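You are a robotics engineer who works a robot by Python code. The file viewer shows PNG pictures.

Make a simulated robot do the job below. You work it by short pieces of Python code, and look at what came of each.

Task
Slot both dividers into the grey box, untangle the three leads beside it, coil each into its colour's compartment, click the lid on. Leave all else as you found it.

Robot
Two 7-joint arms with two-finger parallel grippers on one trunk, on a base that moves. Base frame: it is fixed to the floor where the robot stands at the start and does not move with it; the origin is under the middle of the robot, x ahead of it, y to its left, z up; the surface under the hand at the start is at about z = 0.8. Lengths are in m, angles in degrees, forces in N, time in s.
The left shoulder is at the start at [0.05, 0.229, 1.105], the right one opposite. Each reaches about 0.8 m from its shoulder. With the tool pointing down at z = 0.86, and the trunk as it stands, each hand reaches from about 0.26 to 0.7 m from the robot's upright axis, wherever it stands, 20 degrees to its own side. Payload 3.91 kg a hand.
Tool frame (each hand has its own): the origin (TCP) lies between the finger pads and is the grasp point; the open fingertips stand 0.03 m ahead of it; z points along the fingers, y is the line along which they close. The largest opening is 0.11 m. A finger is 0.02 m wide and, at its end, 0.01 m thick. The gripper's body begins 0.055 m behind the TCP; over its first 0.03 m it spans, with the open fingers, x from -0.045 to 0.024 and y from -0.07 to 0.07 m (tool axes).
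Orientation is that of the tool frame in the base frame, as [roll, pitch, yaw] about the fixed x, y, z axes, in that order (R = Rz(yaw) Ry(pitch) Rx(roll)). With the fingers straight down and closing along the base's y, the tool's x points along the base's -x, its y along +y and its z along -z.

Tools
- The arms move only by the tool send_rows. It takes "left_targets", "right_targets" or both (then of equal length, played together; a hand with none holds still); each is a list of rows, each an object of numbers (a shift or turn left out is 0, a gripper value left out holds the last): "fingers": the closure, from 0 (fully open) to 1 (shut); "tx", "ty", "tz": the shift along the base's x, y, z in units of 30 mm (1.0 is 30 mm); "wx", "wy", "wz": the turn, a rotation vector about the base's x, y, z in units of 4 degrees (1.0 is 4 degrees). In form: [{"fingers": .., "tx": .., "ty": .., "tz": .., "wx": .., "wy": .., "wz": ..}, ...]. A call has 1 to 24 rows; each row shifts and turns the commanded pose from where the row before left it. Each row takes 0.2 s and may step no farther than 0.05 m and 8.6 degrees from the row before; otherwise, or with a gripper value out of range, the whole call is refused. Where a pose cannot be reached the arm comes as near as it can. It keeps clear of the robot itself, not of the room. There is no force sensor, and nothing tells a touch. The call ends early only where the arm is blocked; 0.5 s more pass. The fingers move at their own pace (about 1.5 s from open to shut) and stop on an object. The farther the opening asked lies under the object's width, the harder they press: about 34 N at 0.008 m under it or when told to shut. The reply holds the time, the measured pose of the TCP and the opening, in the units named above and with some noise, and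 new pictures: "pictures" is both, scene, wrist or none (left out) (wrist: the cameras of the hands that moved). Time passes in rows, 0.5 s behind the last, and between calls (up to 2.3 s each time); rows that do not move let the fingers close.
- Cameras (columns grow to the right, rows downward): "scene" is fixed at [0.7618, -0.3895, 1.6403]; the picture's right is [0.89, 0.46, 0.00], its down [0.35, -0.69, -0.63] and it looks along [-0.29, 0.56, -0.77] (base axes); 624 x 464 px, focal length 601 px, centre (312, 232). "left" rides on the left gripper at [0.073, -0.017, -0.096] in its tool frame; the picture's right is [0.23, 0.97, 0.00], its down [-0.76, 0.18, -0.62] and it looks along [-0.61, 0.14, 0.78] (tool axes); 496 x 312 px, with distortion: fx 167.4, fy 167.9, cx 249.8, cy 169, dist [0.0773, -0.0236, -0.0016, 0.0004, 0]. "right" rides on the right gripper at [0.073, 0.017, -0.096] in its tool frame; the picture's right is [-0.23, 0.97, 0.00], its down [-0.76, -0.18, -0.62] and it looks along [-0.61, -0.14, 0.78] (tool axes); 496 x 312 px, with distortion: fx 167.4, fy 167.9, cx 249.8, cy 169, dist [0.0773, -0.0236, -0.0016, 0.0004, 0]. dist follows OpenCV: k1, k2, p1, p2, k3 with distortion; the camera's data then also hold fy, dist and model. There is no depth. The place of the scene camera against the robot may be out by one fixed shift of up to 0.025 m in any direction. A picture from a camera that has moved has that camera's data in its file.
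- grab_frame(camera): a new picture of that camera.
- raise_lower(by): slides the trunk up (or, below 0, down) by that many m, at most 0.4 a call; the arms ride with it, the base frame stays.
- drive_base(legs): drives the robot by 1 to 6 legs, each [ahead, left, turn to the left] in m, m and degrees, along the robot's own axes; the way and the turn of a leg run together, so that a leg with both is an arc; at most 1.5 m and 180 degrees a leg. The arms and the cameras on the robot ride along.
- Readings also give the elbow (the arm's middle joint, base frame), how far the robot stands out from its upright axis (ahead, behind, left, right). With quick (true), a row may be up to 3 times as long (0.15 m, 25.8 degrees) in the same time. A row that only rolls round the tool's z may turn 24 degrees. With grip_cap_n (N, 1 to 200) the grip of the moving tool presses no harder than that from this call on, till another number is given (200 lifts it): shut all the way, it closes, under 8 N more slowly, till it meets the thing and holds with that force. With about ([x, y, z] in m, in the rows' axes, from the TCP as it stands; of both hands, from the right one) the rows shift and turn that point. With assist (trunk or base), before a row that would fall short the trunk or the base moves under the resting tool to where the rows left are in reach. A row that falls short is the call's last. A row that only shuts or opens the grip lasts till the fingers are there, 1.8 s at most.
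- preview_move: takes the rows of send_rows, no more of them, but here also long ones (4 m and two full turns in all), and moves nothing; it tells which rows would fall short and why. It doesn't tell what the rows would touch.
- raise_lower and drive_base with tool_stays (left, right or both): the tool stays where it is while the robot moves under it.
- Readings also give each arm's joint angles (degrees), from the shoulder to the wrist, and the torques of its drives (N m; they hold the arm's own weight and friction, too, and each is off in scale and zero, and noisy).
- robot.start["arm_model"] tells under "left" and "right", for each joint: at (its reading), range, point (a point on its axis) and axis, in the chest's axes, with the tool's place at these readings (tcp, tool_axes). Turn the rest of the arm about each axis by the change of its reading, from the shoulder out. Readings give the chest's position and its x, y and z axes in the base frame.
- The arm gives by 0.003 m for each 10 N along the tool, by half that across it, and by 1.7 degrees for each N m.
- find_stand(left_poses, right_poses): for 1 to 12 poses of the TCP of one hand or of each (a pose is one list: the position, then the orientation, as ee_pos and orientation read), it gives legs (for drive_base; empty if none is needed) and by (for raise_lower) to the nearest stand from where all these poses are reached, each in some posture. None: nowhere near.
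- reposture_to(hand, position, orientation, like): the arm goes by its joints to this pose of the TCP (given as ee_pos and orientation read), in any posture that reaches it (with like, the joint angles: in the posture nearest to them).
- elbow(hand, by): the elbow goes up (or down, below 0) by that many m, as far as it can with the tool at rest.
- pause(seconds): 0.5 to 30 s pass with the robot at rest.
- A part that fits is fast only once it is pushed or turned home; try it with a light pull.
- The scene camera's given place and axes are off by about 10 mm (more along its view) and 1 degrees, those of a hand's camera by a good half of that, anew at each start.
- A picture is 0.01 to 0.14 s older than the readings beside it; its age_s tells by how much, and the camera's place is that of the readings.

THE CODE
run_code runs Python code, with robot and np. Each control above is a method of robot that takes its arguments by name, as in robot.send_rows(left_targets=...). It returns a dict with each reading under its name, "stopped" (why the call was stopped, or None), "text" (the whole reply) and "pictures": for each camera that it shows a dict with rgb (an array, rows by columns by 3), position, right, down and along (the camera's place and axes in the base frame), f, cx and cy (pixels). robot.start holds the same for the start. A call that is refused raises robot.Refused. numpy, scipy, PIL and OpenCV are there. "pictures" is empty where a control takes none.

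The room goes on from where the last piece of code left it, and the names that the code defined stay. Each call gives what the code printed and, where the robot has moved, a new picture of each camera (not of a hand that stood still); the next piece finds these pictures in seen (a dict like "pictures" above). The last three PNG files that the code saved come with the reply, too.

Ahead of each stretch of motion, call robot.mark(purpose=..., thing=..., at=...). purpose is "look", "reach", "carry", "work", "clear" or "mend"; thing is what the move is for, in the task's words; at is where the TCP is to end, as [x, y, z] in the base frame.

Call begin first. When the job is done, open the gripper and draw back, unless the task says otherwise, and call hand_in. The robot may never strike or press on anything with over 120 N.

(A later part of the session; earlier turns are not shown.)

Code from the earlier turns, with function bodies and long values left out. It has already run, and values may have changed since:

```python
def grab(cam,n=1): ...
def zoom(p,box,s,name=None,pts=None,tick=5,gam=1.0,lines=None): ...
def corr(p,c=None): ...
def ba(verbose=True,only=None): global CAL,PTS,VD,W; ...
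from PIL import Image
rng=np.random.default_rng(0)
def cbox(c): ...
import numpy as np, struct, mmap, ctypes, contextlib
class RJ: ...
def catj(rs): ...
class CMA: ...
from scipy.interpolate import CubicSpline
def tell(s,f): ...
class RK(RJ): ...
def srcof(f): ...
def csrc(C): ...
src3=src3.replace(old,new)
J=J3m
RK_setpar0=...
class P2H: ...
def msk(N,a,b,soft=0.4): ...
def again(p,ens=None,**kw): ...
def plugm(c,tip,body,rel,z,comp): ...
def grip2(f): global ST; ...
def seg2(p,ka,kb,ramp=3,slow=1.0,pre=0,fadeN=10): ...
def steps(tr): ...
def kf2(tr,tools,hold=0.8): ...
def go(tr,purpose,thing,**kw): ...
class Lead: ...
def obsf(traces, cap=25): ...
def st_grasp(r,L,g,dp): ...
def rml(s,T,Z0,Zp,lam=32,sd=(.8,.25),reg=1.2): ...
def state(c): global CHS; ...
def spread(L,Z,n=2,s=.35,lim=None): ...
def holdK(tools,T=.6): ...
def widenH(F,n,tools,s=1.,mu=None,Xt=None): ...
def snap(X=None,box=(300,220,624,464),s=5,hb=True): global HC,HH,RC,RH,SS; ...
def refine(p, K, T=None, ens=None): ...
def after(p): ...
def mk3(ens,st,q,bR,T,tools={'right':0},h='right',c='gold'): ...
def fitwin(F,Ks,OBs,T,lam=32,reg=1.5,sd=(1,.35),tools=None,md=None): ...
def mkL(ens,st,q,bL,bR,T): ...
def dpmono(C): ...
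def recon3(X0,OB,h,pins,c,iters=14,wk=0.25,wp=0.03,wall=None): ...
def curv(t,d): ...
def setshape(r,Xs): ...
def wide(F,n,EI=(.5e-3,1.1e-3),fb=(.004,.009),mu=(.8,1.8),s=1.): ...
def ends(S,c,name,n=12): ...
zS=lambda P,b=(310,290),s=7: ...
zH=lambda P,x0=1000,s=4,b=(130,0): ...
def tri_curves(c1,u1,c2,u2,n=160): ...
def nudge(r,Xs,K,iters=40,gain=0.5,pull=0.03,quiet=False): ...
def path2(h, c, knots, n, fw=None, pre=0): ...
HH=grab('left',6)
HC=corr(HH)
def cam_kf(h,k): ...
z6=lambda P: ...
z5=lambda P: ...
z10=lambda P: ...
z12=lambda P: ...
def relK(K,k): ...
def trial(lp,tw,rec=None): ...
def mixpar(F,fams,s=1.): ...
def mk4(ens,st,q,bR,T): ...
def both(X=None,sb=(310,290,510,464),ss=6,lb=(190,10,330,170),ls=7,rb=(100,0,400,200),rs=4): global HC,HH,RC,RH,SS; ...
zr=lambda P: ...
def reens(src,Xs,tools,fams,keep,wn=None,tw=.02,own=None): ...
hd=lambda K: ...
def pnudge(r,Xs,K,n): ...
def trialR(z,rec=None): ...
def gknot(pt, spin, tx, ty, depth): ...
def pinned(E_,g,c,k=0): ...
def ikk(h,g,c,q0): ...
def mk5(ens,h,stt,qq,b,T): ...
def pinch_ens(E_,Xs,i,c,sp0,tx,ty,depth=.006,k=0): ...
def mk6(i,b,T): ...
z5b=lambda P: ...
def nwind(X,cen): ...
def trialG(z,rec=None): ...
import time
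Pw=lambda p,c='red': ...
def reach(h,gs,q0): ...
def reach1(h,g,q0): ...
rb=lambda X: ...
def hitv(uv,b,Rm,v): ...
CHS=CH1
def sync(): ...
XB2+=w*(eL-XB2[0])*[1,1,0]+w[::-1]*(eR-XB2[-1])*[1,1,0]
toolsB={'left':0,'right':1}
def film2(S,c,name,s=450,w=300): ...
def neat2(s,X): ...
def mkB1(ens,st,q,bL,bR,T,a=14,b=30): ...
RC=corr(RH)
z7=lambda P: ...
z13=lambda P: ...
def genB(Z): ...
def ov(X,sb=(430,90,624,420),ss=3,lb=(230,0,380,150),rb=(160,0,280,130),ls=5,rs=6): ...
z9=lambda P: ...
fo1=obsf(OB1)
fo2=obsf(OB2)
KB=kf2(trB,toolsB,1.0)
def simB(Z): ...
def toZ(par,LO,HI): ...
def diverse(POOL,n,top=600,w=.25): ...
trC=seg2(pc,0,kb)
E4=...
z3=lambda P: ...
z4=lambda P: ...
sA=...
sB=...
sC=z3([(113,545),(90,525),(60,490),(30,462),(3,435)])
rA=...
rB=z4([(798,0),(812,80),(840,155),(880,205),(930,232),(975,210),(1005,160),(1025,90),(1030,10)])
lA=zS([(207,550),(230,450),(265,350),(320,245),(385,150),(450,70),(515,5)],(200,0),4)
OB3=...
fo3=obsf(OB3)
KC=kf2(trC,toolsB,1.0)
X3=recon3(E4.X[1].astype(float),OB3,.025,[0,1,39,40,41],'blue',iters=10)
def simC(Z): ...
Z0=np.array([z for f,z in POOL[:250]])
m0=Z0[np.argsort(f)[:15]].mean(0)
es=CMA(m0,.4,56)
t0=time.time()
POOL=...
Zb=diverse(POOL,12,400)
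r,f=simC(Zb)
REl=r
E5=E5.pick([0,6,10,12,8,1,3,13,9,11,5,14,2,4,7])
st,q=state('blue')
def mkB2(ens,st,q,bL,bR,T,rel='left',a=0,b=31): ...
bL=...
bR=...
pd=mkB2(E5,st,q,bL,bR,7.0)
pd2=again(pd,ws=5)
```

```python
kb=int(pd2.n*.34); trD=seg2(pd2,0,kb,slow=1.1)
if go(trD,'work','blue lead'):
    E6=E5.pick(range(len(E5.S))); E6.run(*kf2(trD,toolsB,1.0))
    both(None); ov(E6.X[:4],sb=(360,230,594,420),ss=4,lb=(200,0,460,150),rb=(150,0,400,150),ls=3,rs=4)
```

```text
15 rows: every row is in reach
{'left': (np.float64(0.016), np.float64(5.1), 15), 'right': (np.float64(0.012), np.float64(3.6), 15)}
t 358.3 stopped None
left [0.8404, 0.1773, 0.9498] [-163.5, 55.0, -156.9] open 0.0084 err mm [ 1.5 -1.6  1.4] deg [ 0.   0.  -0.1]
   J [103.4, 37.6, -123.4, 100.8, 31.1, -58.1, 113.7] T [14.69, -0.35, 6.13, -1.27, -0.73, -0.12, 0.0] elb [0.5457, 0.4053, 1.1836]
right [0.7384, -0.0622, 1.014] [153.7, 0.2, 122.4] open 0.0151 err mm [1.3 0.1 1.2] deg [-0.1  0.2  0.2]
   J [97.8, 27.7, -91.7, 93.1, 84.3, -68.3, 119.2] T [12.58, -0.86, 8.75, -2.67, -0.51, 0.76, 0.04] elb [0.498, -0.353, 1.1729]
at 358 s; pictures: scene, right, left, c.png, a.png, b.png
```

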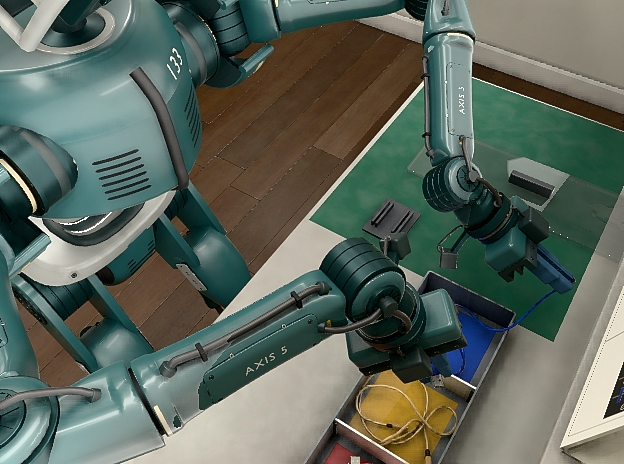

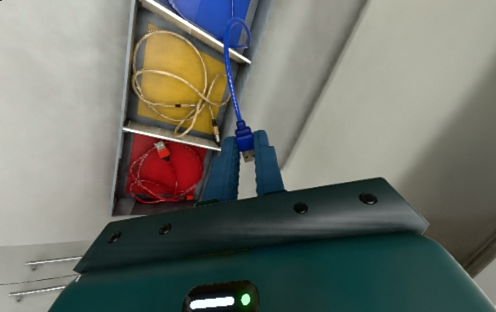

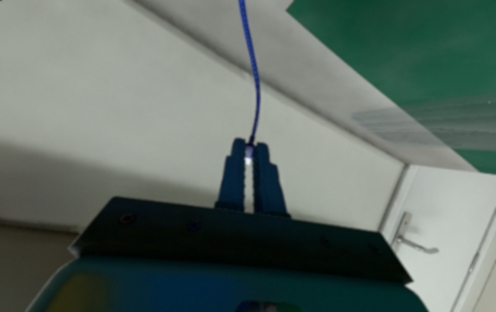

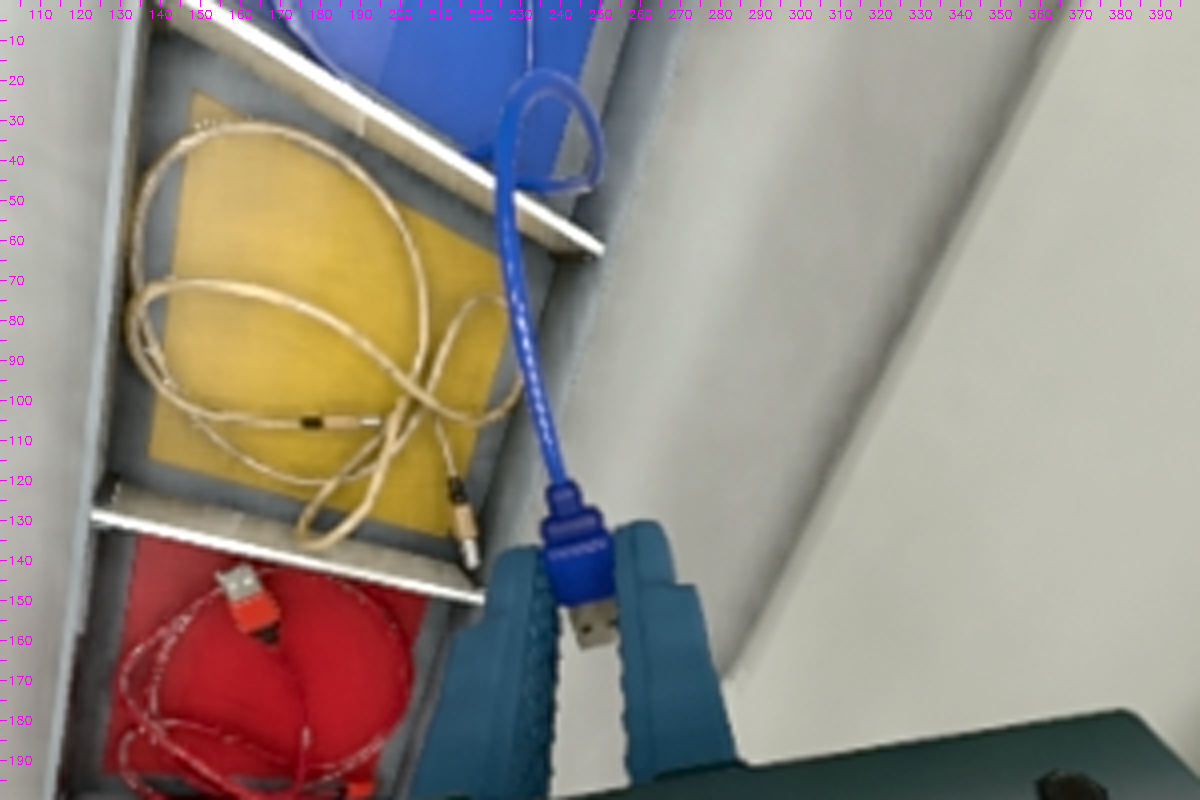

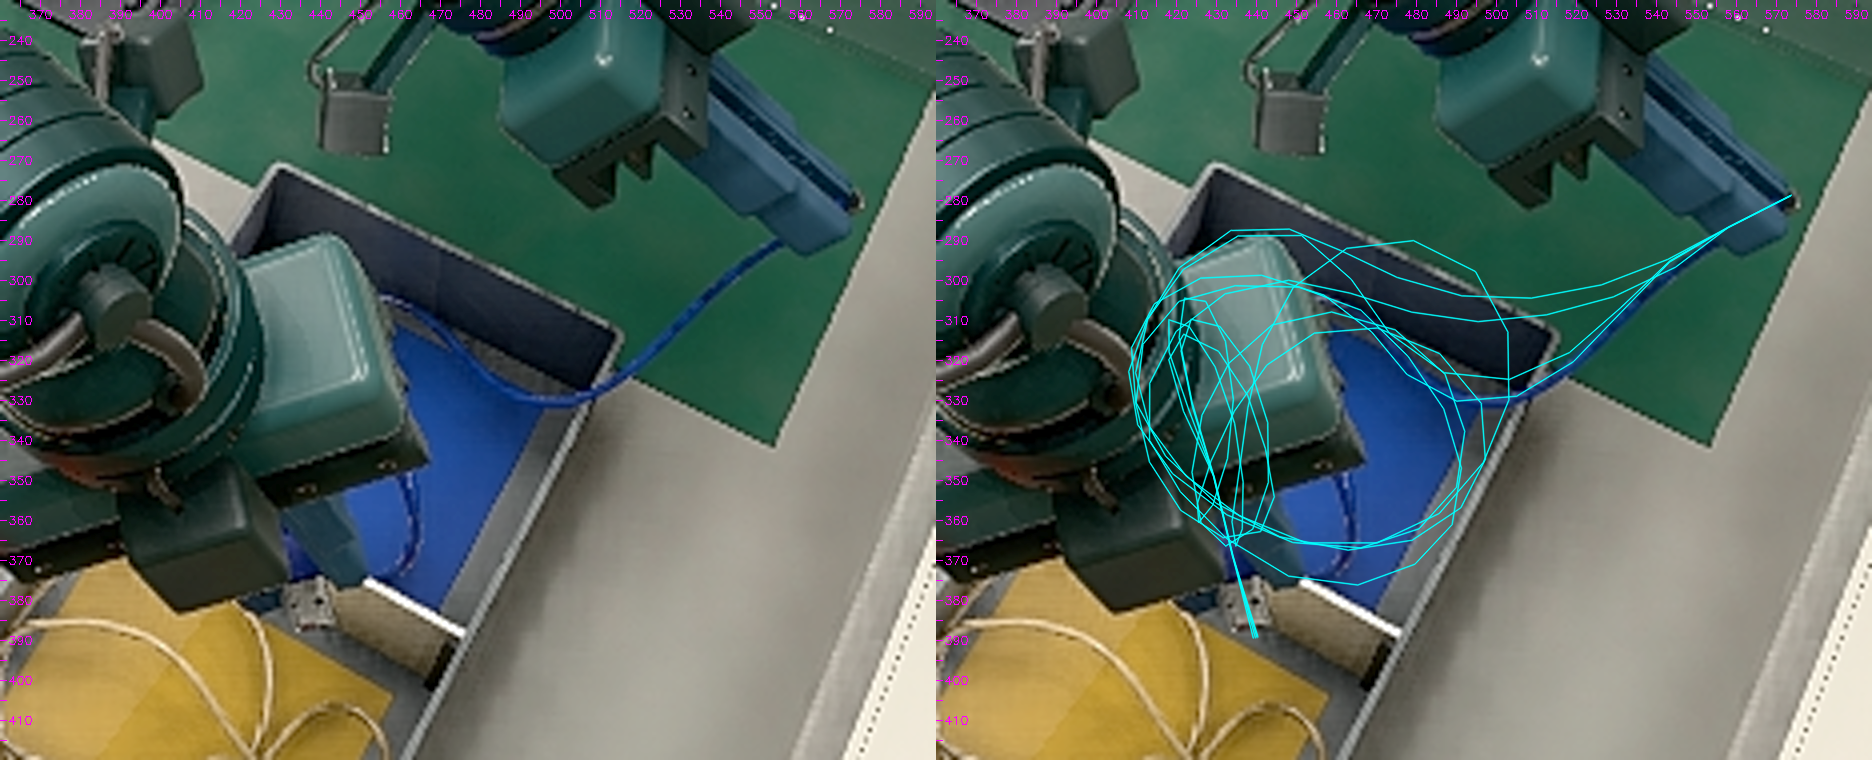

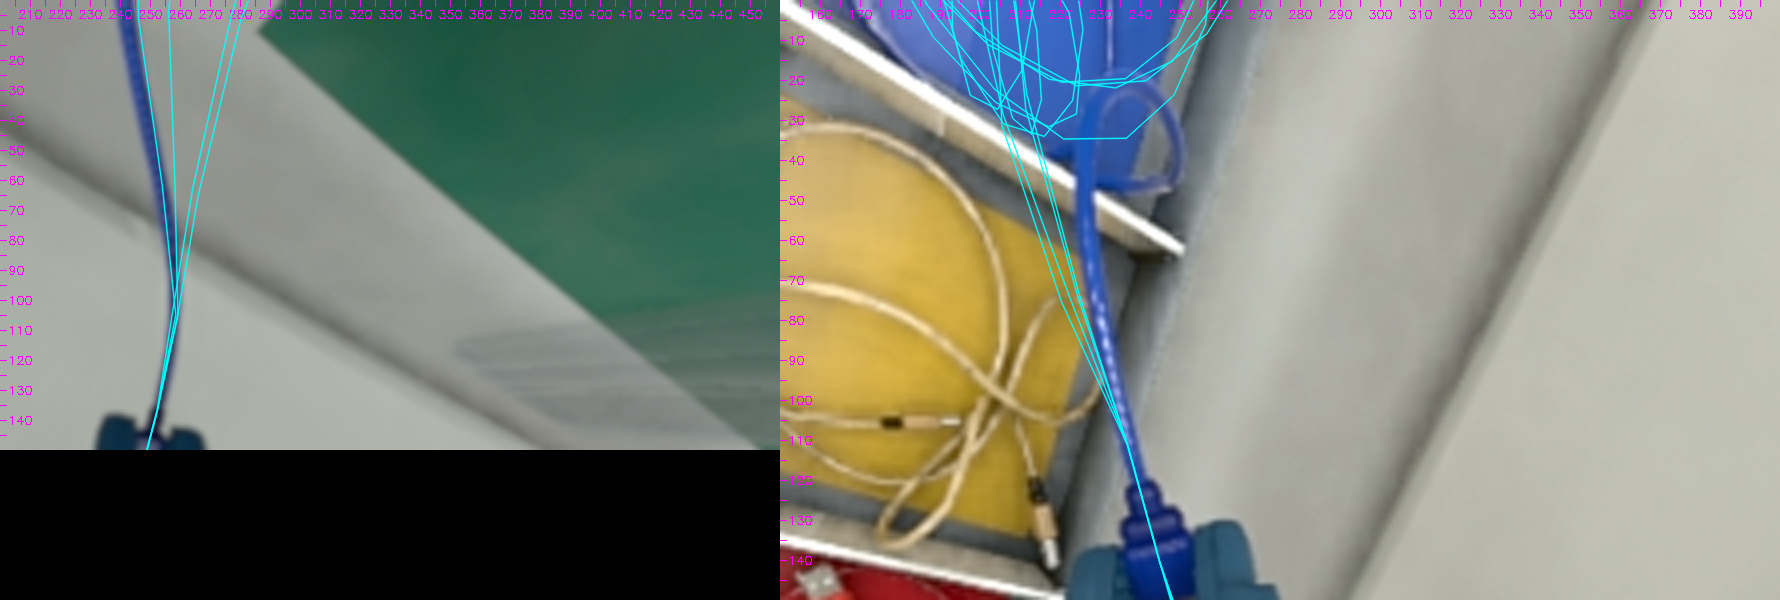

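```python
SS=grab('scene',8); RH=grab('right',8); RC=corr(RH)
Image.fromarray(zoom(SS,(420,280,540,390),10,gam=.55)).save('a.png')
Image.fromarray(zoom(RH,(150,0,270,75),11,gam=.55)).save('b.png')
film2(E6.X[:6,None],'blue','c.png')
print([ (n_,[k for k in dir(n_)][:0]) for n_ in []]); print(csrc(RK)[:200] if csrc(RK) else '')
```

```text
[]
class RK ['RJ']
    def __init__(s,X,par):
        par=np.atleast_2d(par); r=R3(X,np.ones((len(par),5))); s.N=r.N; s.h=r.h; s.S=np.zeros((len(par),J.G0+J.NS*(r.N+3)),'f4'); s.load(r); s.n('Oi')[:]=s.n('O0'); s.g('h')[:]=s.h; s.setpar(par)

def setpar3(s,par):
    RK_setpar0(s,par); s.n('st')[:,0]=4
at 358 s; pictures: a.png, b.png, c.png
```

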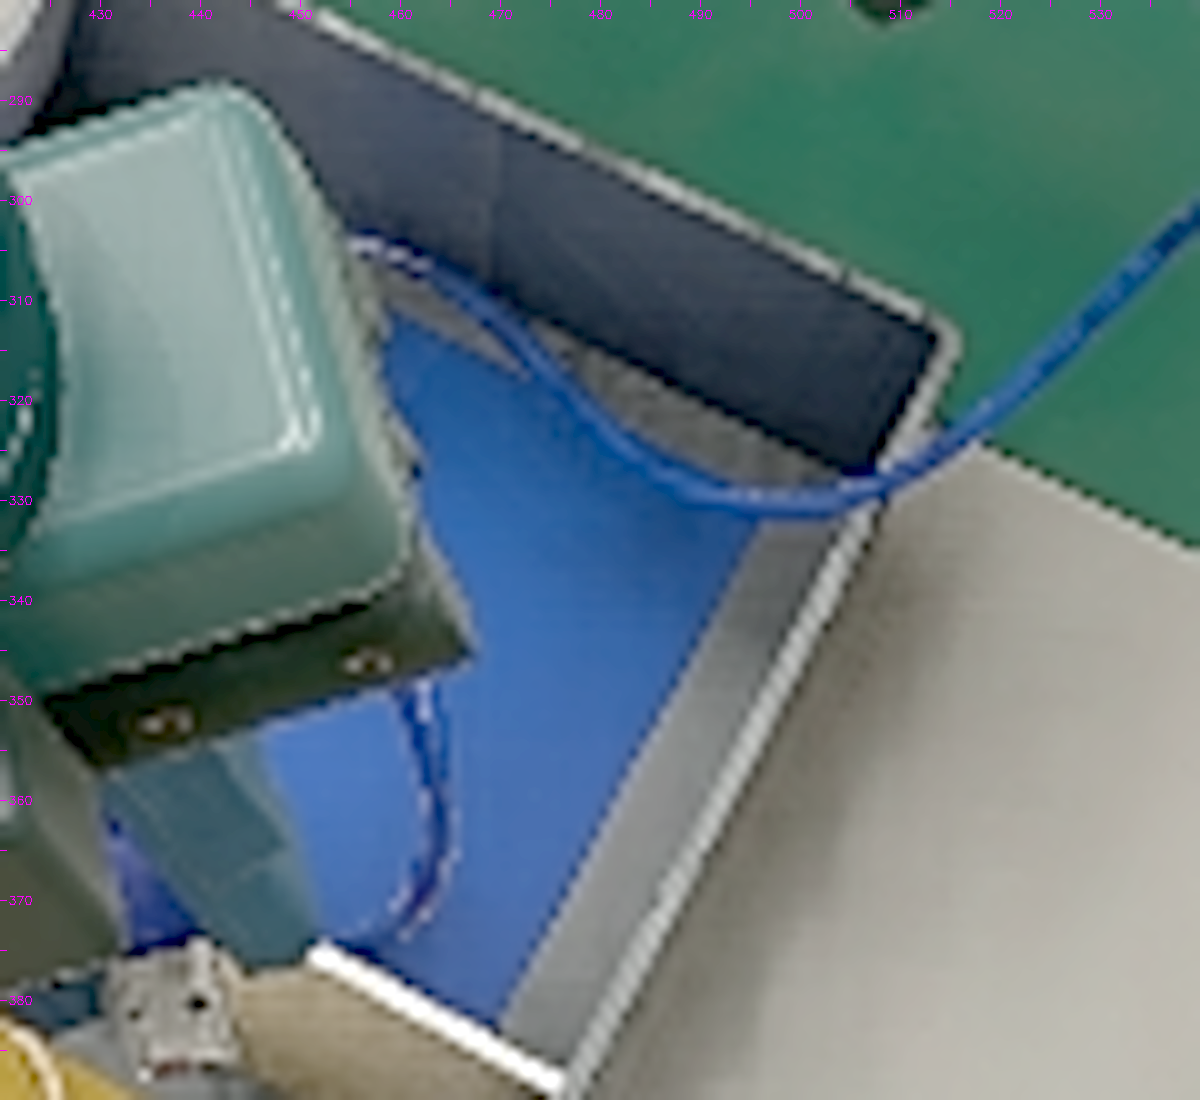

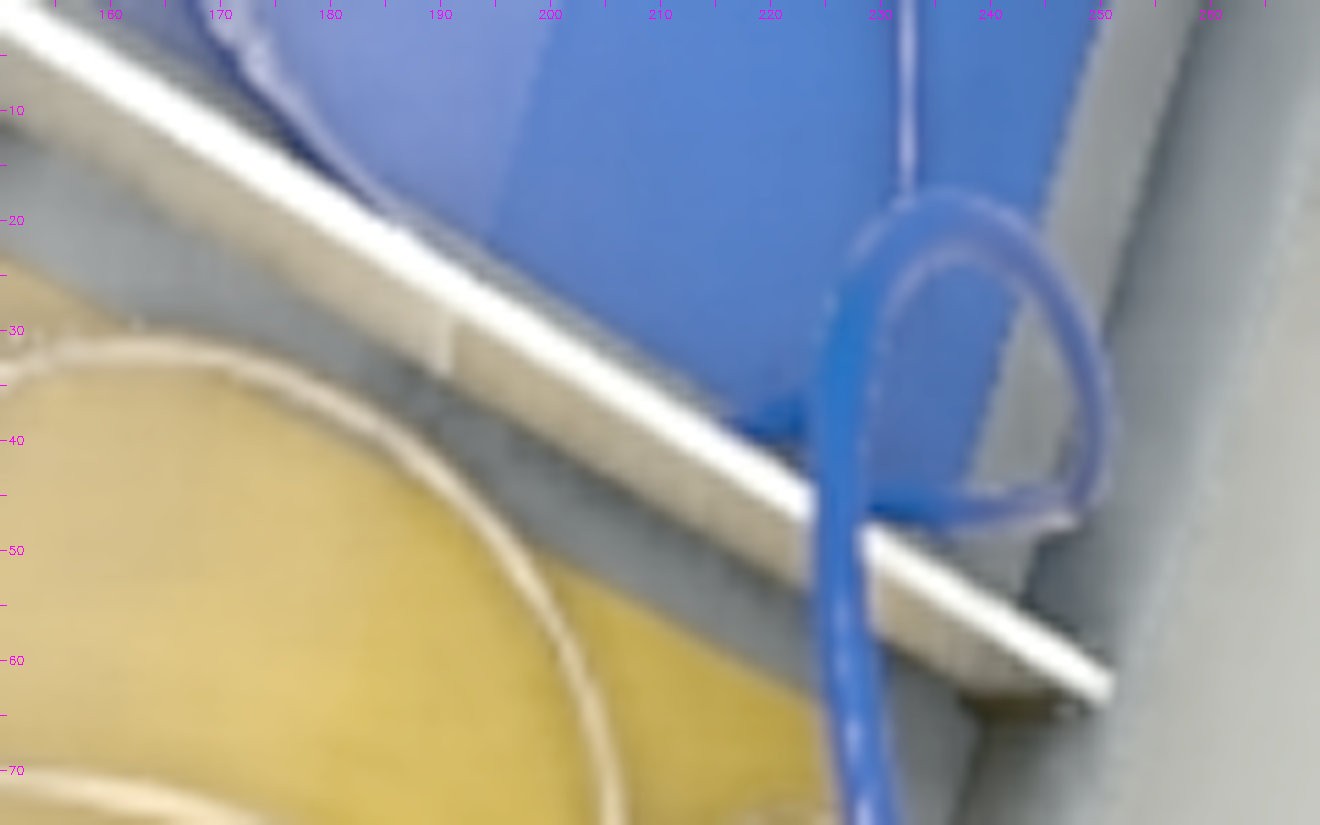

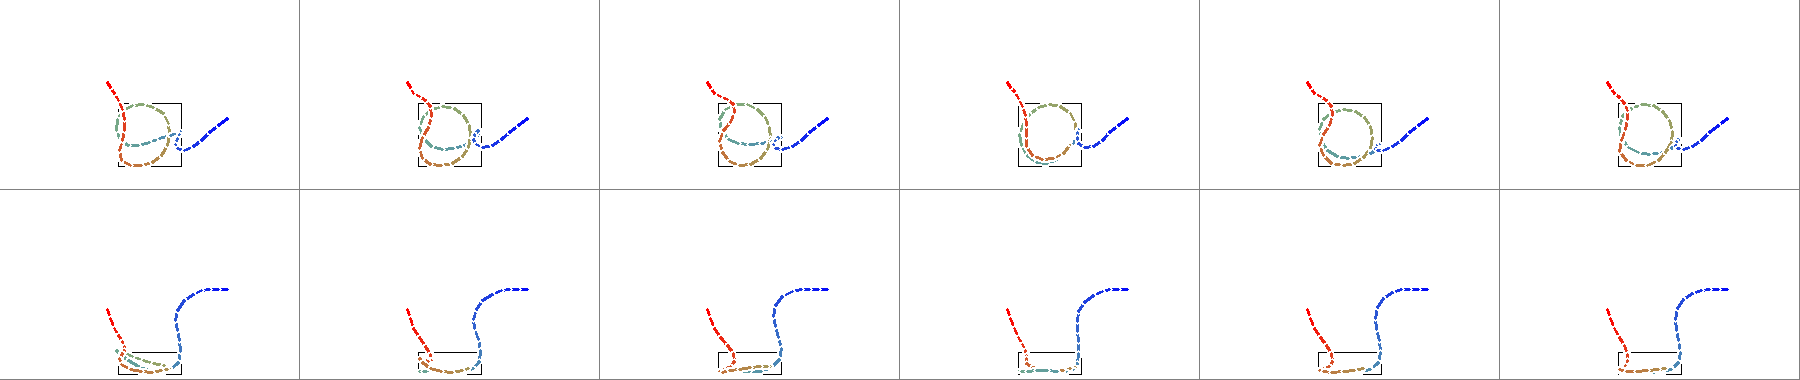

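```python
print(type(J),[k for k in dir(J) if not k.startswith('_')][:60]); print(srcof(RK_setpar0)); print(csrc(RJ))
names=[k for k,v in globals().items() if callable(v) and getattr(v,'__code__',None) is not None and any(n in v.__code__.co_consts for n in ('mu','MU','mus'))]; print(names)
```

```text
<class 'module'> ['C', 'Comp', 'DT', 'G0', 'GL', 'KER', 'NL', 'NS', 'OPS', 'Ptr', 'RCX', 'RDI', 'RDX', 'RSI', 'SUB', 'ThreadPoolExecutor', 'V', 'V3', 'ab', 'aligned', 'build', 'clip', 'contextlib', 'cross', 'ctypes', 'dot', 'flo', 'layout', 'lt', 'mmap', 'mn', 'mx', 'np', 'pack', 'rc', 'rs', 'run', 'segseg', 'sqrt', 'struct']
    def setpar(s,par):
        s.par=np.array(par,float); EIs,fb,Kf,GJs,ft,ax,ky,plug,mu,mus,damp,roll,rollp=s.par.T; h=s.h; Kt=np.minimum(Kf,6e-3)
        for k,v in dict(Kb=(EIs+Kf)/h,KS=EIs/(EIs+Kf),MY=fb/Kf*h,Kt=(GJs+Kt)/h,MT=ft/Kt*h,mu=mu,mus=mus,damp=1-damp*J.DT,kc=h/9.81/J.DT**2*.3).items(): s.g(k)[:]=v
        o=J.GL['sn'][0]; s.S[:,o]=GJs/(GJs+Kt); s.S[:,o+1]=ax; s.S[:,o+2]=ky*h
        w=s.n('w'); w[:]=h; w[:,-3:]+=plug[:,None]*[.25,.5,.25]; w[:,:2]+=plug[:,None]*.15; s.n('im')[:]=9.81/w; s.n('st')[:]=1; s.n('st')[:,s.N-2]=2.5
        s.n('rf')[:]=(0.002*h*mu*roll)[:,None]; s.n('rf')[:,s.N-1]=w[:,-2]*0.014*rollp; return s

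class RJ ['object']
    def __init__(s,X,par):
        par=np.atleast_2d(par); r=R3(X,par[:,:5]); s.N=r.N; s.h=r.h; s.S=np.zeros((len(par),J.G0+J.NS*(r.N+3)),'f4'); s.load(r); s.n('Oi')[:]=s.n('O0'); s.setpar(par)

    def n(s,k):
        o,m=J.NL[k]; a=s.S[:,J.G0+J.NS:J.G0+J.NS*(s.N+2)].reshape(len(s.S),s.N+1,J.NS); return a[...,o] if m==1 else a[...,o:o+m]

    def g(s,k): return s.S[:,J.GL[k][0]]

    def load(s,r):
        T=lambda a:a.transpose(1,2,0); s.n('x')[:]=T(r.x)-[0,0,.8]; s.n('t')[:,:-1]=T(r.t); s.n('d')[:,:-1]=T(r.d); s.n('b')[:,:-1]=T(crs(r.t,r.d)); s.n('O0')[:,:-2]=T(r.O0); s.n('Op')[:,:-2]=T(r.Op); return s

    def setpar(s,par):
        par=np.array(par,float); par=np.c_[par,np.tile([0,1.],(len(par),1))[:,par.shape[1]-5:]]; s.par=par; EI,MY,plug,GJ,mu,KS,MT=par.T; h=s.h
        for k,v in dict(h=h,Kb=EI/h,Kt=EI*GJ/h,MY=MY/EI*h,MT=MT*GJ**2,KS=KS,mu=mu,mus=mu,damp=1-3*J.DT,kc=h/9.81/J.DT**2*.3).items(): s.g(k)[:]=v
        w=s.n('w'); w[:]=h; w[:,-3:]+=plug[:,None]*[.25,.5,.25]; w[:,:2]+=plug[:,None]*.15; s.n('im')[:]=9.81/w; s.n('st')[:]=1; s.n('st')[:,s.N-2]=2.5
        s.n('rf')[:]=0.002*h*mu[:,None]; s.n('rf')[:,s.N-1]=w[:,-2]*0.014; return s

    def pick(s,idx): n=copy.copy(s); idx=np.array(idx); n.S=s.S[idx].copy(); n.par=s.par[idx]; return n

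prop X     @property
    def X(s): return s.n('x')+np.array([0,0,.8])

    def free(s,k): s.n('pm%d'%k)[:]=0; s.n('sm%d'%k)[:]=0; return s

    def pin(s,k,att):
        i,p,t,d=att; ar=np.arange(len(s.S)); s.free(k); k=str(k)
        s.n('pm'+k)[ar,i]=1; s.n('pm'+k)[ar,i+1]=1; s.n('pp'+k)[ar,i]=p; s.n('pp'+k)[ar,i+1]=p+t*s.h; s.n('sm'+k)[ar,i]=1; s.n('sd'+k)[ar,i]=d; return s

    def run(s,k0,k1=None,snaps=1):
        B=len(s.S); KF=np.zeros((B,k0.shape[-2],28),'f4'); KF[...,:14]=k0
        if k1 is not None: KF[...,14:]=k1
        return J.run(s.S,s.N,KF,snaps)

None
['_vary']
at 358 s; pictures: none, as the robot has not moved
```

```python
import inspect
print(J.__file__ if hasattr(J,'__file__') else None)
try:
    s_=inspect.getsource(J.build)
except Exception as e:
    s_=str(e)
print(s_); print(J.GL,J.NL,J.G0,J.NS,J.DT,J.SUB)
```

```text
None
could not get source code
{'h': (0, 1), 'Kb': (1, 1), 'Kt': (2, 1), 'MY': (3, 1), 'MT': (4, 1), 'KS': (5, 1), 'mu': (6, 1), 'mus': (7, 1), 'damp': (8, 1), 'kc': (9, 1), 'touch': (10, 1), 'T0': (11, 14), 'T1': (25, 14), 'D0': (39, 14), 'D1': (53, 14), 'tmp': (67, 8), 'sn': (75, 3)} {'x': (0, 3), 'v': (3, 3), 't': (6, 3), 'd': (9, 3), 'b': (12, 3), 'om': (15, 1), 'O0': (16, 3), 'Op': (19, 3), 'Oi': (22, 3), 'anc': (25, 3), 'w': (28, 1), 'im': (29, 1), 'st': (30, 1), 'rf': (31, 1), 'Mw': (32, 3), 'F': (35, 3), 'Pn': (38, 3), 'vb': (41, 3), 'mid': (44, 3), 'wi': (47, 1), 'cp': (48, 1), 'dp': (49, 1), 'lam': (50, 1), 'off': (51, 1), 'pm0': (52, 1), 'pp0': (53, 3), 'sm0': (56, 1), 'sd0': (57, 3), 'pm1': (60, 1), 'pp1': (61, 3), 'sm1': (64, 1), 'sd1': (65, 3), 'sa': (68, 3), 'sv': (71, 3), 'sf': (74, 1)} 300 75 0.0005 100
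at 358 s; pictures: none, as the robot has not moved
```

```python
c_=[(k,len(v)) for k,v in globals().items() if isinstance(v,str) and len(v)>1500 and 'anc' in v]; print(c_)
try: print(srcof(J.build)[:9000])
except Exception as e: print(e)
```

```text
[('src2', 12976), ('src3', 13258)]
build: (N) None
at 358 s; pictures: none, as the robot has not moved
```

```python
z10=lambda P:zS(P,(420,280),10); z11=lambda P:zS(P,(150,0),11)
sA=zS([(778,243),(740,272),(700,305)],(360,230),4)+z10([(1180,225),(1080,325),(980,415),(890,478),(800,503),(700,492),(610,435),(530,355),(460,285),(360,242)])
sB=z10([(400,690),(425,760),(440,830),(425,895),(390,930),(345,935)]); sC=z10([(428,690),(442,780),(440,860),(405,935)])
rA=z4([(560,480),(540,400),(518,300)])+z11([(865,800),(842,620),(842,450),(850,330),(890,240),(955,215),(1025,250),(1080,330),(1100,430),(1075,505),(980,515),(890,500)])
rB=z11([(740,420),(795,412)]); rC=z11([(907,180),(907,90),(907,5)]); rD=z11([(215,5),(260,80),(320,150),(390,215)])
lA=[(252,135),(257,115),(259,95),(257,75),(252,55),(246,30),(242,3)]
OB4=[(W['S'],sA,(0,12),1),(W['S'],sB,(16,26),1.5),(W['S'],sC,(28,37),1.2),(RC,rA,(29,40),.8),(RC,rB,(14,24),1.2),(RC,rC,(17,26),1.5),(RC,rD,(12,32),1),(HC,lA,(0,8),.5)]
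fo4=obsf(OB4); print(fo4(E6.X).round(1)); KD=kf2(trD,toolsB,1.0); OBS4=(SS,HC,RC,HH,RH)
def simD(Z,ex):
    r=genB(Z); d0=r.d0; a=fo1(r.X); par=r.par.copy(); par[:,8]=ex[:,0]; par[:,9]=ex[:,1]; par[:,10]=ex[:,2]; par[:,11]=ex[:,3]; r.setpar(par); r.run(*KB); b=fo2(r.X); r.run(*KC); c=fo3(r.X); r.run(*KD); d=fo4(r.X); r.ab=np.c_[a,b,c,d,d0]
    return r,np.nan_to_num(.6*a+.6*b+1.2*c+1.4*d+.3*d0+.02*(Z**2).sum(1),nan=99)
for ex in ([1,1,8,1],[1.6,1,8,1],[2.5,1,8,1],[4,1,8,1],[8,1,8,1],[2.5,1,30,1],[2.5,1,8,8],[2.5,.3,8,1],[2.5,2,8,1]):
    r,f=simD(Zb,np.tile(ex,(len(Zb),1))); print(ex,np.median(r.ab,0).round(1),r.ab[:,3].round(1))
```

```text
[12.7  9.   9.  11.5  8.9 10.2 11.3 10.2 10.2 11.  10.   9.5 12.4 10.7  9. ]
[1, 1, 8, 1] [3.4 4.5 5.2 9.8 2.2] [10.1  9.8  9.8 11.3 11.4 10.   8.2  8.9  9.   9.8  9.  10.6]
[1.6, 1, 8, 1] [ 3.4  8.1 11.7 15.8  2.2] [ 9.2 19.1  8.9 18.  11.  22.7  8.9 21.8 20.7 18.  10.7 13.7]
[2.5, 1, 8, 1] [ 3.4 10.  11.2 13.2  2.2] [13.3 20.1 12.6 13.  22.9 11.7 18.5  9.5 10.  13.7 10.2 13.5]
[4, 1, 8, 1] [ 3.4 10.1 12.6 17.4  2.2] [10.1 17.6 21.8 12.6 17.2 19.7 16.6 24.4 18.2  9.1 17.9 11.9]
[8, 1, 8, 1] [ 3.4 10.6 13.7 13.   2.2] [22.3 13.7 13.  12.9 15.  10.4 12.1 18.  14.9 12.2 12.3 11.9]
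[2.5, 1, 30, 1] [ 3.4 10.3 11.2 14.2  2.2] [14.2 10.3 12.7 11.6 18.3  8.5 15.5 14.7 17.3 17.1 14.2 10.6]
[2.5, 1, 8, 8] [ 3.4  9.4 11.4 14.7  2.2] [18.7  8.8 11.8 21.1 10.  10.4 11.3 18.6 16.  22.1 17.2 13.4]
[2.5, 0.3, 8, 1] [ 3.4  9.1 11.7 16.1  2.2] [10.1 17.  16.3 15.8 10.7 10.3  8.4 11.2 21.8 23.1 21.9 18.7]
[2.5, 2, 8, 1] [ 3.4  9.9 10.8 10.8  2.2] [10.2 13.4  9.3 10.9 10.2 11.9  9.2 17.3  8.5 11.8 16.  10.6]
at 358 s; pictures: none, as the robot has not moved
```

```python
i=src3.find('def build'); j=src3.find('KER={}'); b4=src3[i:j]
old="an=p.anc+vt*dt-nn*dot(p.anc,nn);"; assert old in b4
b4=b4.replace(old,"an=p.anc+(p.v-p.vb)*dt; an=an-nn*dot(an,nn);")
build3=J.build; exec(b4,J.__dict__); J.KER.clear()
for ex in ([.7,1,8,1],[1,1,8,1],[1.6,1,8,1],[2.5,1,8,1],[4,1,8,1],[1.6,1,30,1],[1.6,1,8,8],[1.6,.3,8,1],[1.6,2,8,1]):
    r,f=simD(Zb,np.tile(ex,(len(Zb),1))); print(ex,np.median(r.ab,0).round(1),r.ab[:,3].round(1))
X_a=r.X.copy(); r.run(*holdK(toolsB,3.0)); print('creep',(np.linalg.norm(r.X-X_a,axis=-1).mean(1)*1e3).round(1))
```

```text
[0.7, 1, 8, 1] [ 3.7  5.5  4.9 11.5  2.1] [12.  10.8 12.6 11.  11.5 11.5 10.1  9.6 12.  11.3 11.5 12.2]
[1, 1, 8, 1] [ 3.7  6.3  4.2 10.   2.1] [10.1 11.1 11.5 10.  10.  10.5  9.2  9.8  9.9 10.1  9.   9.9]
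[1.6, 1, 8, 1] [3.7 6.6 5.  5.8 2.1] [6.8 5.8 8.7 5.6 5.8 7.7 5.8 5.3 6.7 5.3 6.  4.7]
[2.5, 1, 8, 1] [3.7 7.  6.8 7.5 2.1] [7.2 6.7 7.6 8.  8.7 9.5 6.8 7.3 9.3 8.1 6.9 5.7]
[4, 1, 8, 1] [3.7 7.1 7.2 8.4 2.1] [11.5  7.3  7.2  9.4  9.1 10.3  7.6  7.4  8.9  7.9 10.4  6.9]
[1.6, 1, 30, 1] [3.7 6.3 5.8 6.1 2.1] [10.2  8.4  6.7  4.8  6.4  5.3  4.5  3.8  5.8  6.5  4.8  9.3]
[1.6, 1, 8, 8] [3.7 6.5 5.2 5.7 2.1] [6.9 5.6 8.7 5.5 5.8 6.9 5.4 6.6 6.8 5.4 5.6 4.8]
[1.6, 0.3, 8, 1] [3.7 6.8 5.4 6.3 2.1] [6.4 6.9 4.9 5.7 6.3 7.  6.8 5.2 7.4 6.  6.4 5.2]
[1.6, 2, 8, 1] [3.7 6.6 5.7 7.1 2.1] [13.3  5.9  9.7  8.1  7.2  7.   6.1  5.9  9.3  7.9  5.5  4.3]
creep [0. 0. 0. 0. 0. 0. 0. 0. 0. 0. 0. 0.]
at 358 s; pictures: none, as the robot has not moved
```

```python
LO=np.log([.7e-3,.0002,.002,.6e-3,.0001,.2,.9]); HI=np.log([3e-3,.004,.0105,4e-3,.004,.8,2.8])
def simE(Z,more=()):
    U=1/(1+np.exp(-1.5*Z[:,-3:])); r=genB(Z[:,:-3]); par=r.par.copy(); d0=r.d0; a=fo1(r.X); par[:,9]=.3*(2/.3)**U[:,0]; par[:,10]=4*(40/4)**U[:,1]; par[:,11]=.3*(10/.3)**U[:,2]; r.setpar(par)
    r.run(*KB); b=fo2(r.X); r.run(*KC); c=fo3(r.X); r.run(*KD); d=fo4(r.X); e=[a,b,c,d]; f=.5*a+.5*b+1.1*c+1.5*d
    for K_,fo_,w_ in more: r.run(*K_); e.append(fo_(r.X)); f=f+w_*e[-1]
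    r.ab=np.c_[np.array(e).T,d0]; return r,np.nan_to_num(f+.3*d0+.02*(Z**2).sum(1),nan=99)
Z0=np.array([z for f,z in POOL[:220]]); Z0[:,6]=.3*rng.standard_normal(len(Z0)); Z0=np.c_[Z0,.6*rng.standard_normal((len(Z0),3))]; r,f=simE(Z0); print(np.sort(f)[:5]); m0=Z0[np.argsort(f)[:20]].mean(0)
es=CMA(m0,.35,48); t0=time.time(); POOL=list(zip(f,Z0))
while time.time()-t0<130:
    Z=es.ask(); r,f=simE(Z); tell(es,f); POOL+=list(zip(f,Z))
    if es.it%12==1: print(es.it,np.median(f).round(2),f.min().round(2),(r.par[f.argmin(),[0,1,2,3,4]]*1e3).round(2),r.par[f.argmin(),8:12].round(2))
POOL.sort(key=lambda a:a[0]); Zb=diverse(POOL,14,400,.4); r,f=simE(Zb); REl=r; print(np.c_[r.ab.round(1),(r.par[:,[0,1,2,3,4]]*1e3).round(2),r.par[:,8:12].round(1)])
ov(r.X[:4],sb=(380,250,594,400),ss=4,lb=(200,0,320,150),rb=(150,0,300,150),ls=4,rs=5); film2(r.X[:6,None],'blue','c.png')
```

```text
[17.355 17.582 17.77  17.83  17.941]
1 24.66 18.06 [1.28 1.99 7.65 1.83 1.82] [ 1.33  0.65 13.23  0.92]
13 19.93 16.85 [1.01 1.29 5.51 2.53 0.9 ] [1.25 0.83 6.86 3.21]
25 19.33 16.79 [1.03 1.34 6.24 2.7  0.44] [ 1.09  0.56 10.04  3.37]
37 19.5 16.62 [1.08 1.32 4.68 2.34 0.84] [1.2  0.6  7.06 3.7 ]
49 19.15 16.06 [1.05 1.95 6.66 2.21 0.56] [1.24 1.11 9.79 2.23]
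61 18.64 16.64 [1.04 2.01 3.57 2.35 1.33] [1.22 0.61 6.77 2.49]
73 17.81 16.56 [0.92 1.32 7.37 2.4  0.83] [ 1.19  0.87 10.51  1.54]
[[ 3.2   7.6   3.1   3.5   1.6   1.05  1.95  6.66  2.21  0.56  1.2   1.1   9.8   2.2 ]
 [ 3.8   6.6   4.1   3.7   1.6   1.7   2.34  9.53  2.27  1.75  1.5   0.3   8.5   0.8 ]
 [ 3.1   7.3   4.1   3.1   2.6   1.03  1.81  6.27  2.85  0.44  1.1   0.6   8.6   2.9 ]
 [ 3.    7.4   3.7   3.2   1.9   1.15  2.08  8.08  2.91  0.95  1.3   0.9   6.8   1.7 ]
 [ 3.6   7.3   3.4   3.7   1.6   0.96  2.13  5.27  2.04  0.92  1.2   1.1  10.6   1.  ]
 [ 3.3   6.7   3.6   3.6   2.    1.03  1.62  8.59  3.14  0.91  1.2   1.    6.4   4.8 ]
 [ 3.4   7.6   3.8   3.    2.2   0.92  1.1   8.38  2.34  0.27  1.1   1.    8.6   5.4 ]
 [ 3.1   7.9   3.7   3.    1.9   1.04  2.01  3.57  2.35  1.33  1.2   0.6   6.8   2.5 ]
 [ 2.8   7.1   3.7   3.6   2.4   1.38  1.28  5.03  1.95  0.32  1.2   0.5  10.5   4.7 ]
 [ 3.3   7.4   3.5   3.7   2.3   0.96  1.12  4.12  2.44  2.01  1.1   0.9   7.8   2.3 ]
 [ 3.4   7.4   3.5   3.4   3.9   1.25  0.84  4.25  2.28  0.7   1.3   1.1  12.8   1.9 ]
 [ 4.4   5.9   3.8   3.7   2.4   1.95  1.09  6.76  3.01  0.64  1.4   0.7   9.8   1.2 ]
 [ 3.6   7.8   3.6   3.2   1.5   1.07  1.67  5.34  2.63  0.71  1.2   0.9   5.1   4.6 ]
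 [ 3.9   7.7   3.3   3.2   1.8   0.85  1.97  4.93  2.17  0.76  1.1   1.3   8.    5.2 ]]
at 358 s; pictures: a.png, b.png, c.png
```

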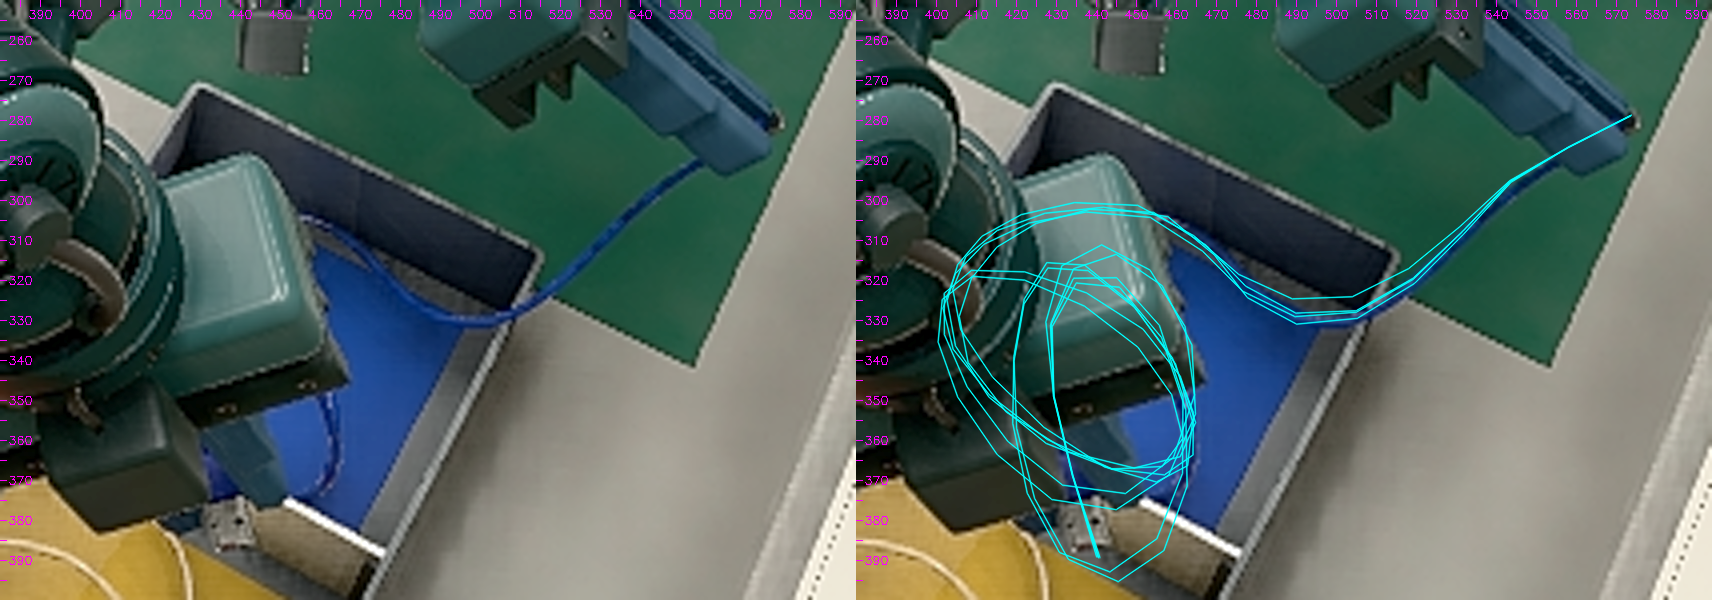

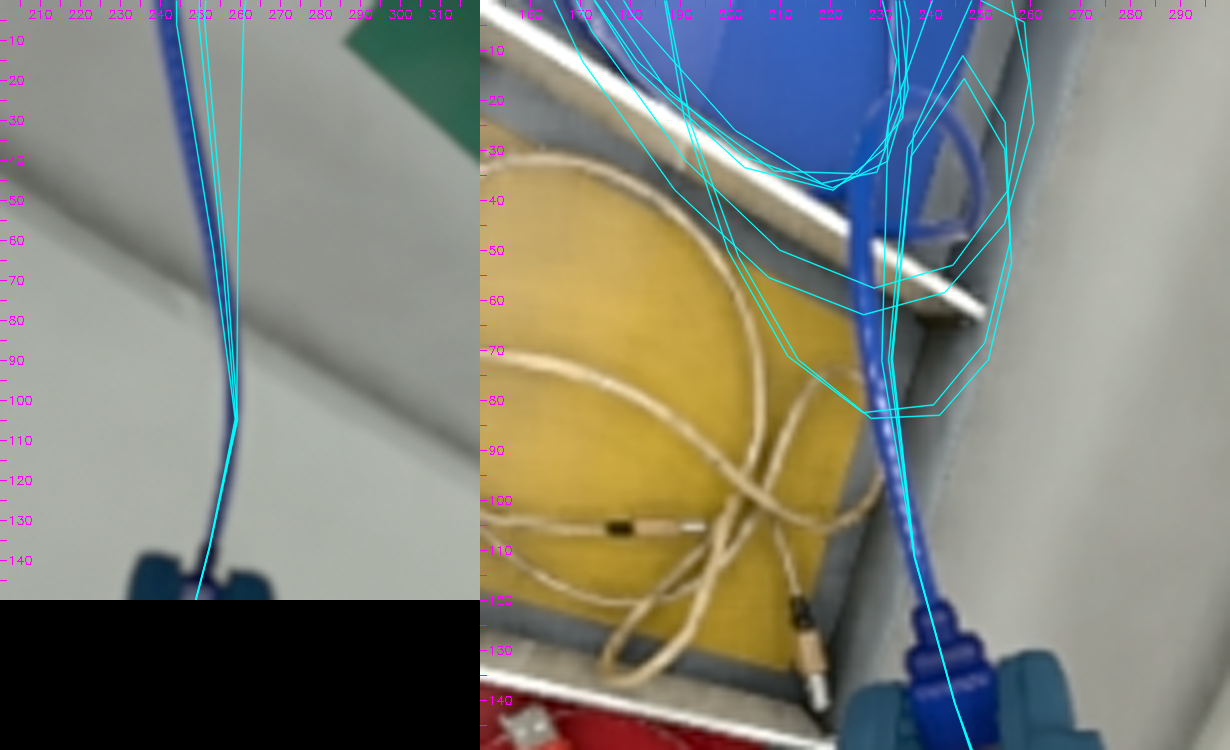

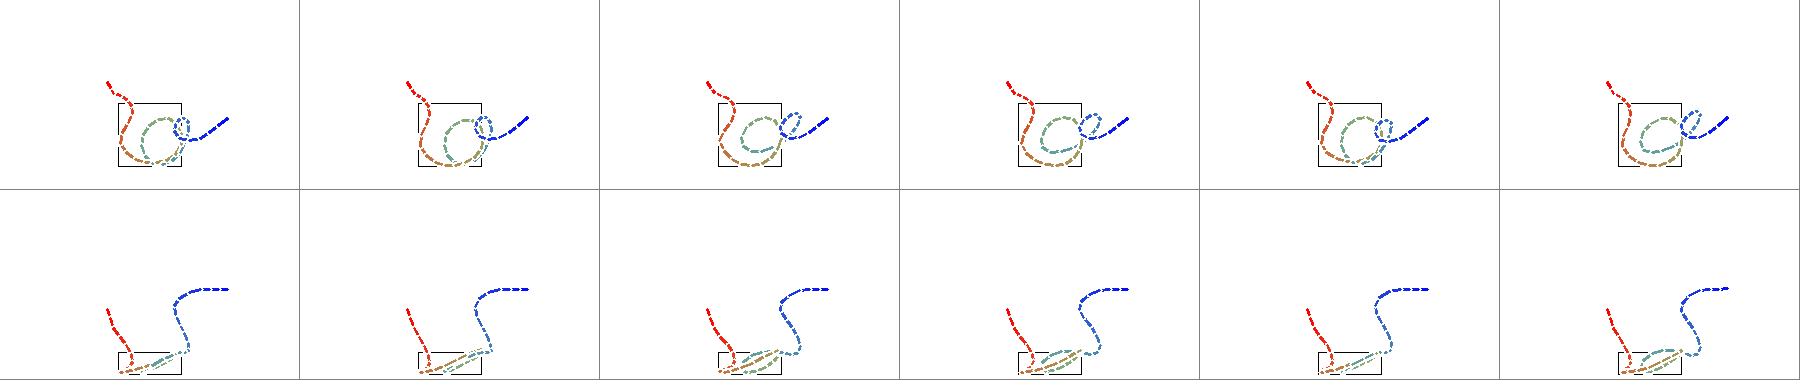

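```python
XB2_0=XB2.copy()
def shorten(dl,mode):
    X=XB2_0.copy(); 
    if mode==0:
        w=np.exp(-((np.arange(42)-21.5)/7.)**4)[:,None]; c=X[13:31].mean(0)
    else:
        w=np.sin(np.linspace(0,np.pi,42))[:,None]**.5; w[:3]*=np.array([[0],[.1],[.5]]); w[-4:]*=np.array([[.5],[.1],[0],[0]]); c=X[8:34].mean(0)
    lo,hi=0,.5
    for i in range(20):
        k=(lo+hi)/2; Y=X+k*w*(c-X)*[1,1,0]; L=np.linalg.norm(np.diff(Y,axis=0),axis=1).sum()
        if L>1.025-dl: lo=k
        else: hi=k
    s=np.r_[0,np.cumsum(np.linalg.norm(np.diff(Y,axis=0),axis=1))]; return CubicSpline(s,Y)(np.linspace(0,s[-1],42))
fo4_=obsf(OB4); cB=cbox('blue')*[1,1,0]
fo4=lambda X:fo4_(X)+.25*1e3*np.maximum(0,abs((X-cB)[:,12:33,:2])-.068).max((1,2))+.15*1e3*np.maximum(0,X[:,14:29,2]-.835).max(1)
Zt=np.array([z for f,z in POOL[:400:5]])
for dl,mode in ((0,0),(.015,0),(.03,0),(.045,0),(.015,1),(.03,1),(.045,1)):
    XB2=shorten(dl,mode); r,f=simE(Zt); print(dl,mode,np.median(r.ab,0).round(1),np.sort(f)[:4].round(1))
```

```text
0 0 [ 3.4  7.4  3.8 16.   1.8] [22.8 24.3 25.5 27.7]
0.015 0 [ 4.2  7.2  4.3 16.6  2.6] [25.6 26.5 27.3 27.8]
0.03 0 [ 6.4  7.   4.7 17.4  2.3] [24.3 26.2 26.5 27. ]
0.045 0 [ 7.4  6.9  5.3 18.9  2.8] [28.3 31.9 32.1 33. ]
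0.015 1 [ 4.   6.8  4.1 16.7  2.5] [19.  20.4 22.7 24.2]
0.03 1 [ 5.4  6.5  4.7 17.5  2.2] [19.8 20.1 22.3 22.8]
0.045 1 [ 5.8  6.5  5.4 18.5  2.5] [22.5 23.6 24.5 27. ]
at 358 s; pictures: none, as the robot has not moved
```

```python
XB2=shorten(.015,1); Z0=np.array([z for f,z in POOL[:1500:5]]); r,f=simE(Z0); m0=Z0[np.argsort(f)[:10]].mean(0); print(np.sort(f)[:10].round(1))
es=CMA(m0,.3,48); t0=time.time(); POOL=list(zip(f,Z0))
while time.time()-t0<80:
    Z=es.ask(); r,f=simE(Z); tell(es,f); POOL+=list(zip(f,Z))
    if es.it%12==1: print(es.it,np.median(f).round(2),f.min().round(2),(r.par[f.argmin(),[0,1,2,3,4]]*1e3).round(2),r.par[f.argmin(),8:12].round(2))
POOL.sort(key=lambda a:a[0]); Zb=diverse(POOL,14,150,.5); r,f=simE(Zb); REl=r; print(np.c_[r.ab.round(1),(r.par[:,[0,1,2,3,4]]*1e3).round(2),r.par[:,8:12].round(1)])
X4=recon3(r.X[0].astype(float),OB4,r.h,[0,1,39,40,41],'blue',iters=8,wall=list(range(10,32)),wk=.4,wp=.05); print(fo4_(X4[None])); print((X4-cB)[4:38:2].round(3))
ov(np.r_[X4[None],r.X[:2]],sb=(380,250,594,400),ss=4,lb=(200,0,320,150),rb=(150,0,300,150),ls=4,rs=5); film2(np.r_[X4[None],r.X[:5]][:,None],'blue','c.png')
```

```text
[18.3 19.  20.1 20.4 21.8 22.2 22.4 22.7 24.2 24.3]
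1 29.27 19.1 [1.11 0.86 4.75 2.53 0.41] [1.06 0.9  9.66 3.18]
13 23.91 15.88 [0.96 0.33 5.67 1.71 1.  ] [1.21 0.51 6.38 3.27]
25 22.13 14.83 [0.96 0.6  4.81 1.97 0.3 ] [1.06 0.62 9.22 3.03]
37 18.92 15.55 [0.99 0.28 4.41 2.17 0.29] [1.04 0.77 9.52 1.49]
[[ 3.9   5.8   3.3   2.7   1.7   0.99  0.33  4.55  1.85  0.3   1.1   0.4   5.9   2.2 ]
 [ 4.7   6.4   3.3   3.2   1.2   0.87  0.26  5.32  1.96  0.35  1.    0.8   6.6   1.6 ]
 [ 3.6   6.1   3.7   2.8   2.    1.03  0.34  5.66  2.07  0.26  1.1   0.5  11.4   3.4 ]
 [ 3.8   6.2   3.1   2.9   2.2   1.18  0.35  3.78  2.29  0.42  1.1   0.6   6.9   1.1 ]
 [ 3.9   6.6   3.7   2.7   1.8   0.95  0.32  4.24  2.31  0.66  1.1   0.5   6.4   2.5 ]
 [ 3.5   6.6   3.5   2.7   1.9   0.97  0.31  6.1   2.28  0.33  1.    0.6   5.3   2.6 ]
 [ 3.5   6.1   3.2   3.    2.1   1.12  0.27  4.4   2.14  0.23  1.1   0.5   7.3   3.1 ]
 [ 3.9   5.6   3.5   2.8   1.7   1.02  0.32  5.9   1.95  0.19  1.1   0.5   6.5   1.  ]
 [ 3.4   6.9   3.3   3.    2.3   1.    0.39  5.89  2.35  0.27  1.1   0.9   7.7   2.2 ]
 [ 3.6   6.    3.5   2.7   1.8   1.11  0.34  4.13  2.15  0.18  1.1   0.5  10.5   4.  ]
 [ 4.1   6.5   4.    2.7   1.8   0.9   0.26  4.12  2.33  0.5   1.    0.4   8.9   3.5 ]
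 [ 4.    6.6   3.    3.2   1.3   0.92  0.32  5.83  2.27  0.57  1.    0.5   8.6   3.6 ]
 [ 3.6   6.1   3.7   2.9   1.7   0.98  0.29  4.39  2.11  0.41  1.    0.6   9.2   1.6 ]
 [ 3.9   5.5   3.6   3.2   2.3   1.3   0.24  7.53  2.19  0.28  1.2   0.6   8.8   1.  ]]
[1.9]
[[ 0.081  0.051  0.865]
 [ 0.052  0.037  0.829]
 [ 0.011  0.057  0.813]
 [-0.037  0.055  0.808]
 [-0.063  0.015  0.81 ]
 [-0.054 -0.033  0.81 ]
 [-0.019 -0.066  0.807]
 [ 0.029 -0.057  0.807]
 [ 0.03  -0.012  0.807]
 [-0.008  0.018  0.805]
 [-0.055  0.007  0.806]
 [-0.061 -0.038  0.81 ]
 [-0.02  -0.064  0.813]
 [ 0.026 -0.067  0.826]
 [ 0.044 -0.064  0.87 ]
 [ 0.021 -0.061  0.913]
 [-0.006 -0.076  0.951]]
at 358 s; pictures: a.png, b.png, c.png
```

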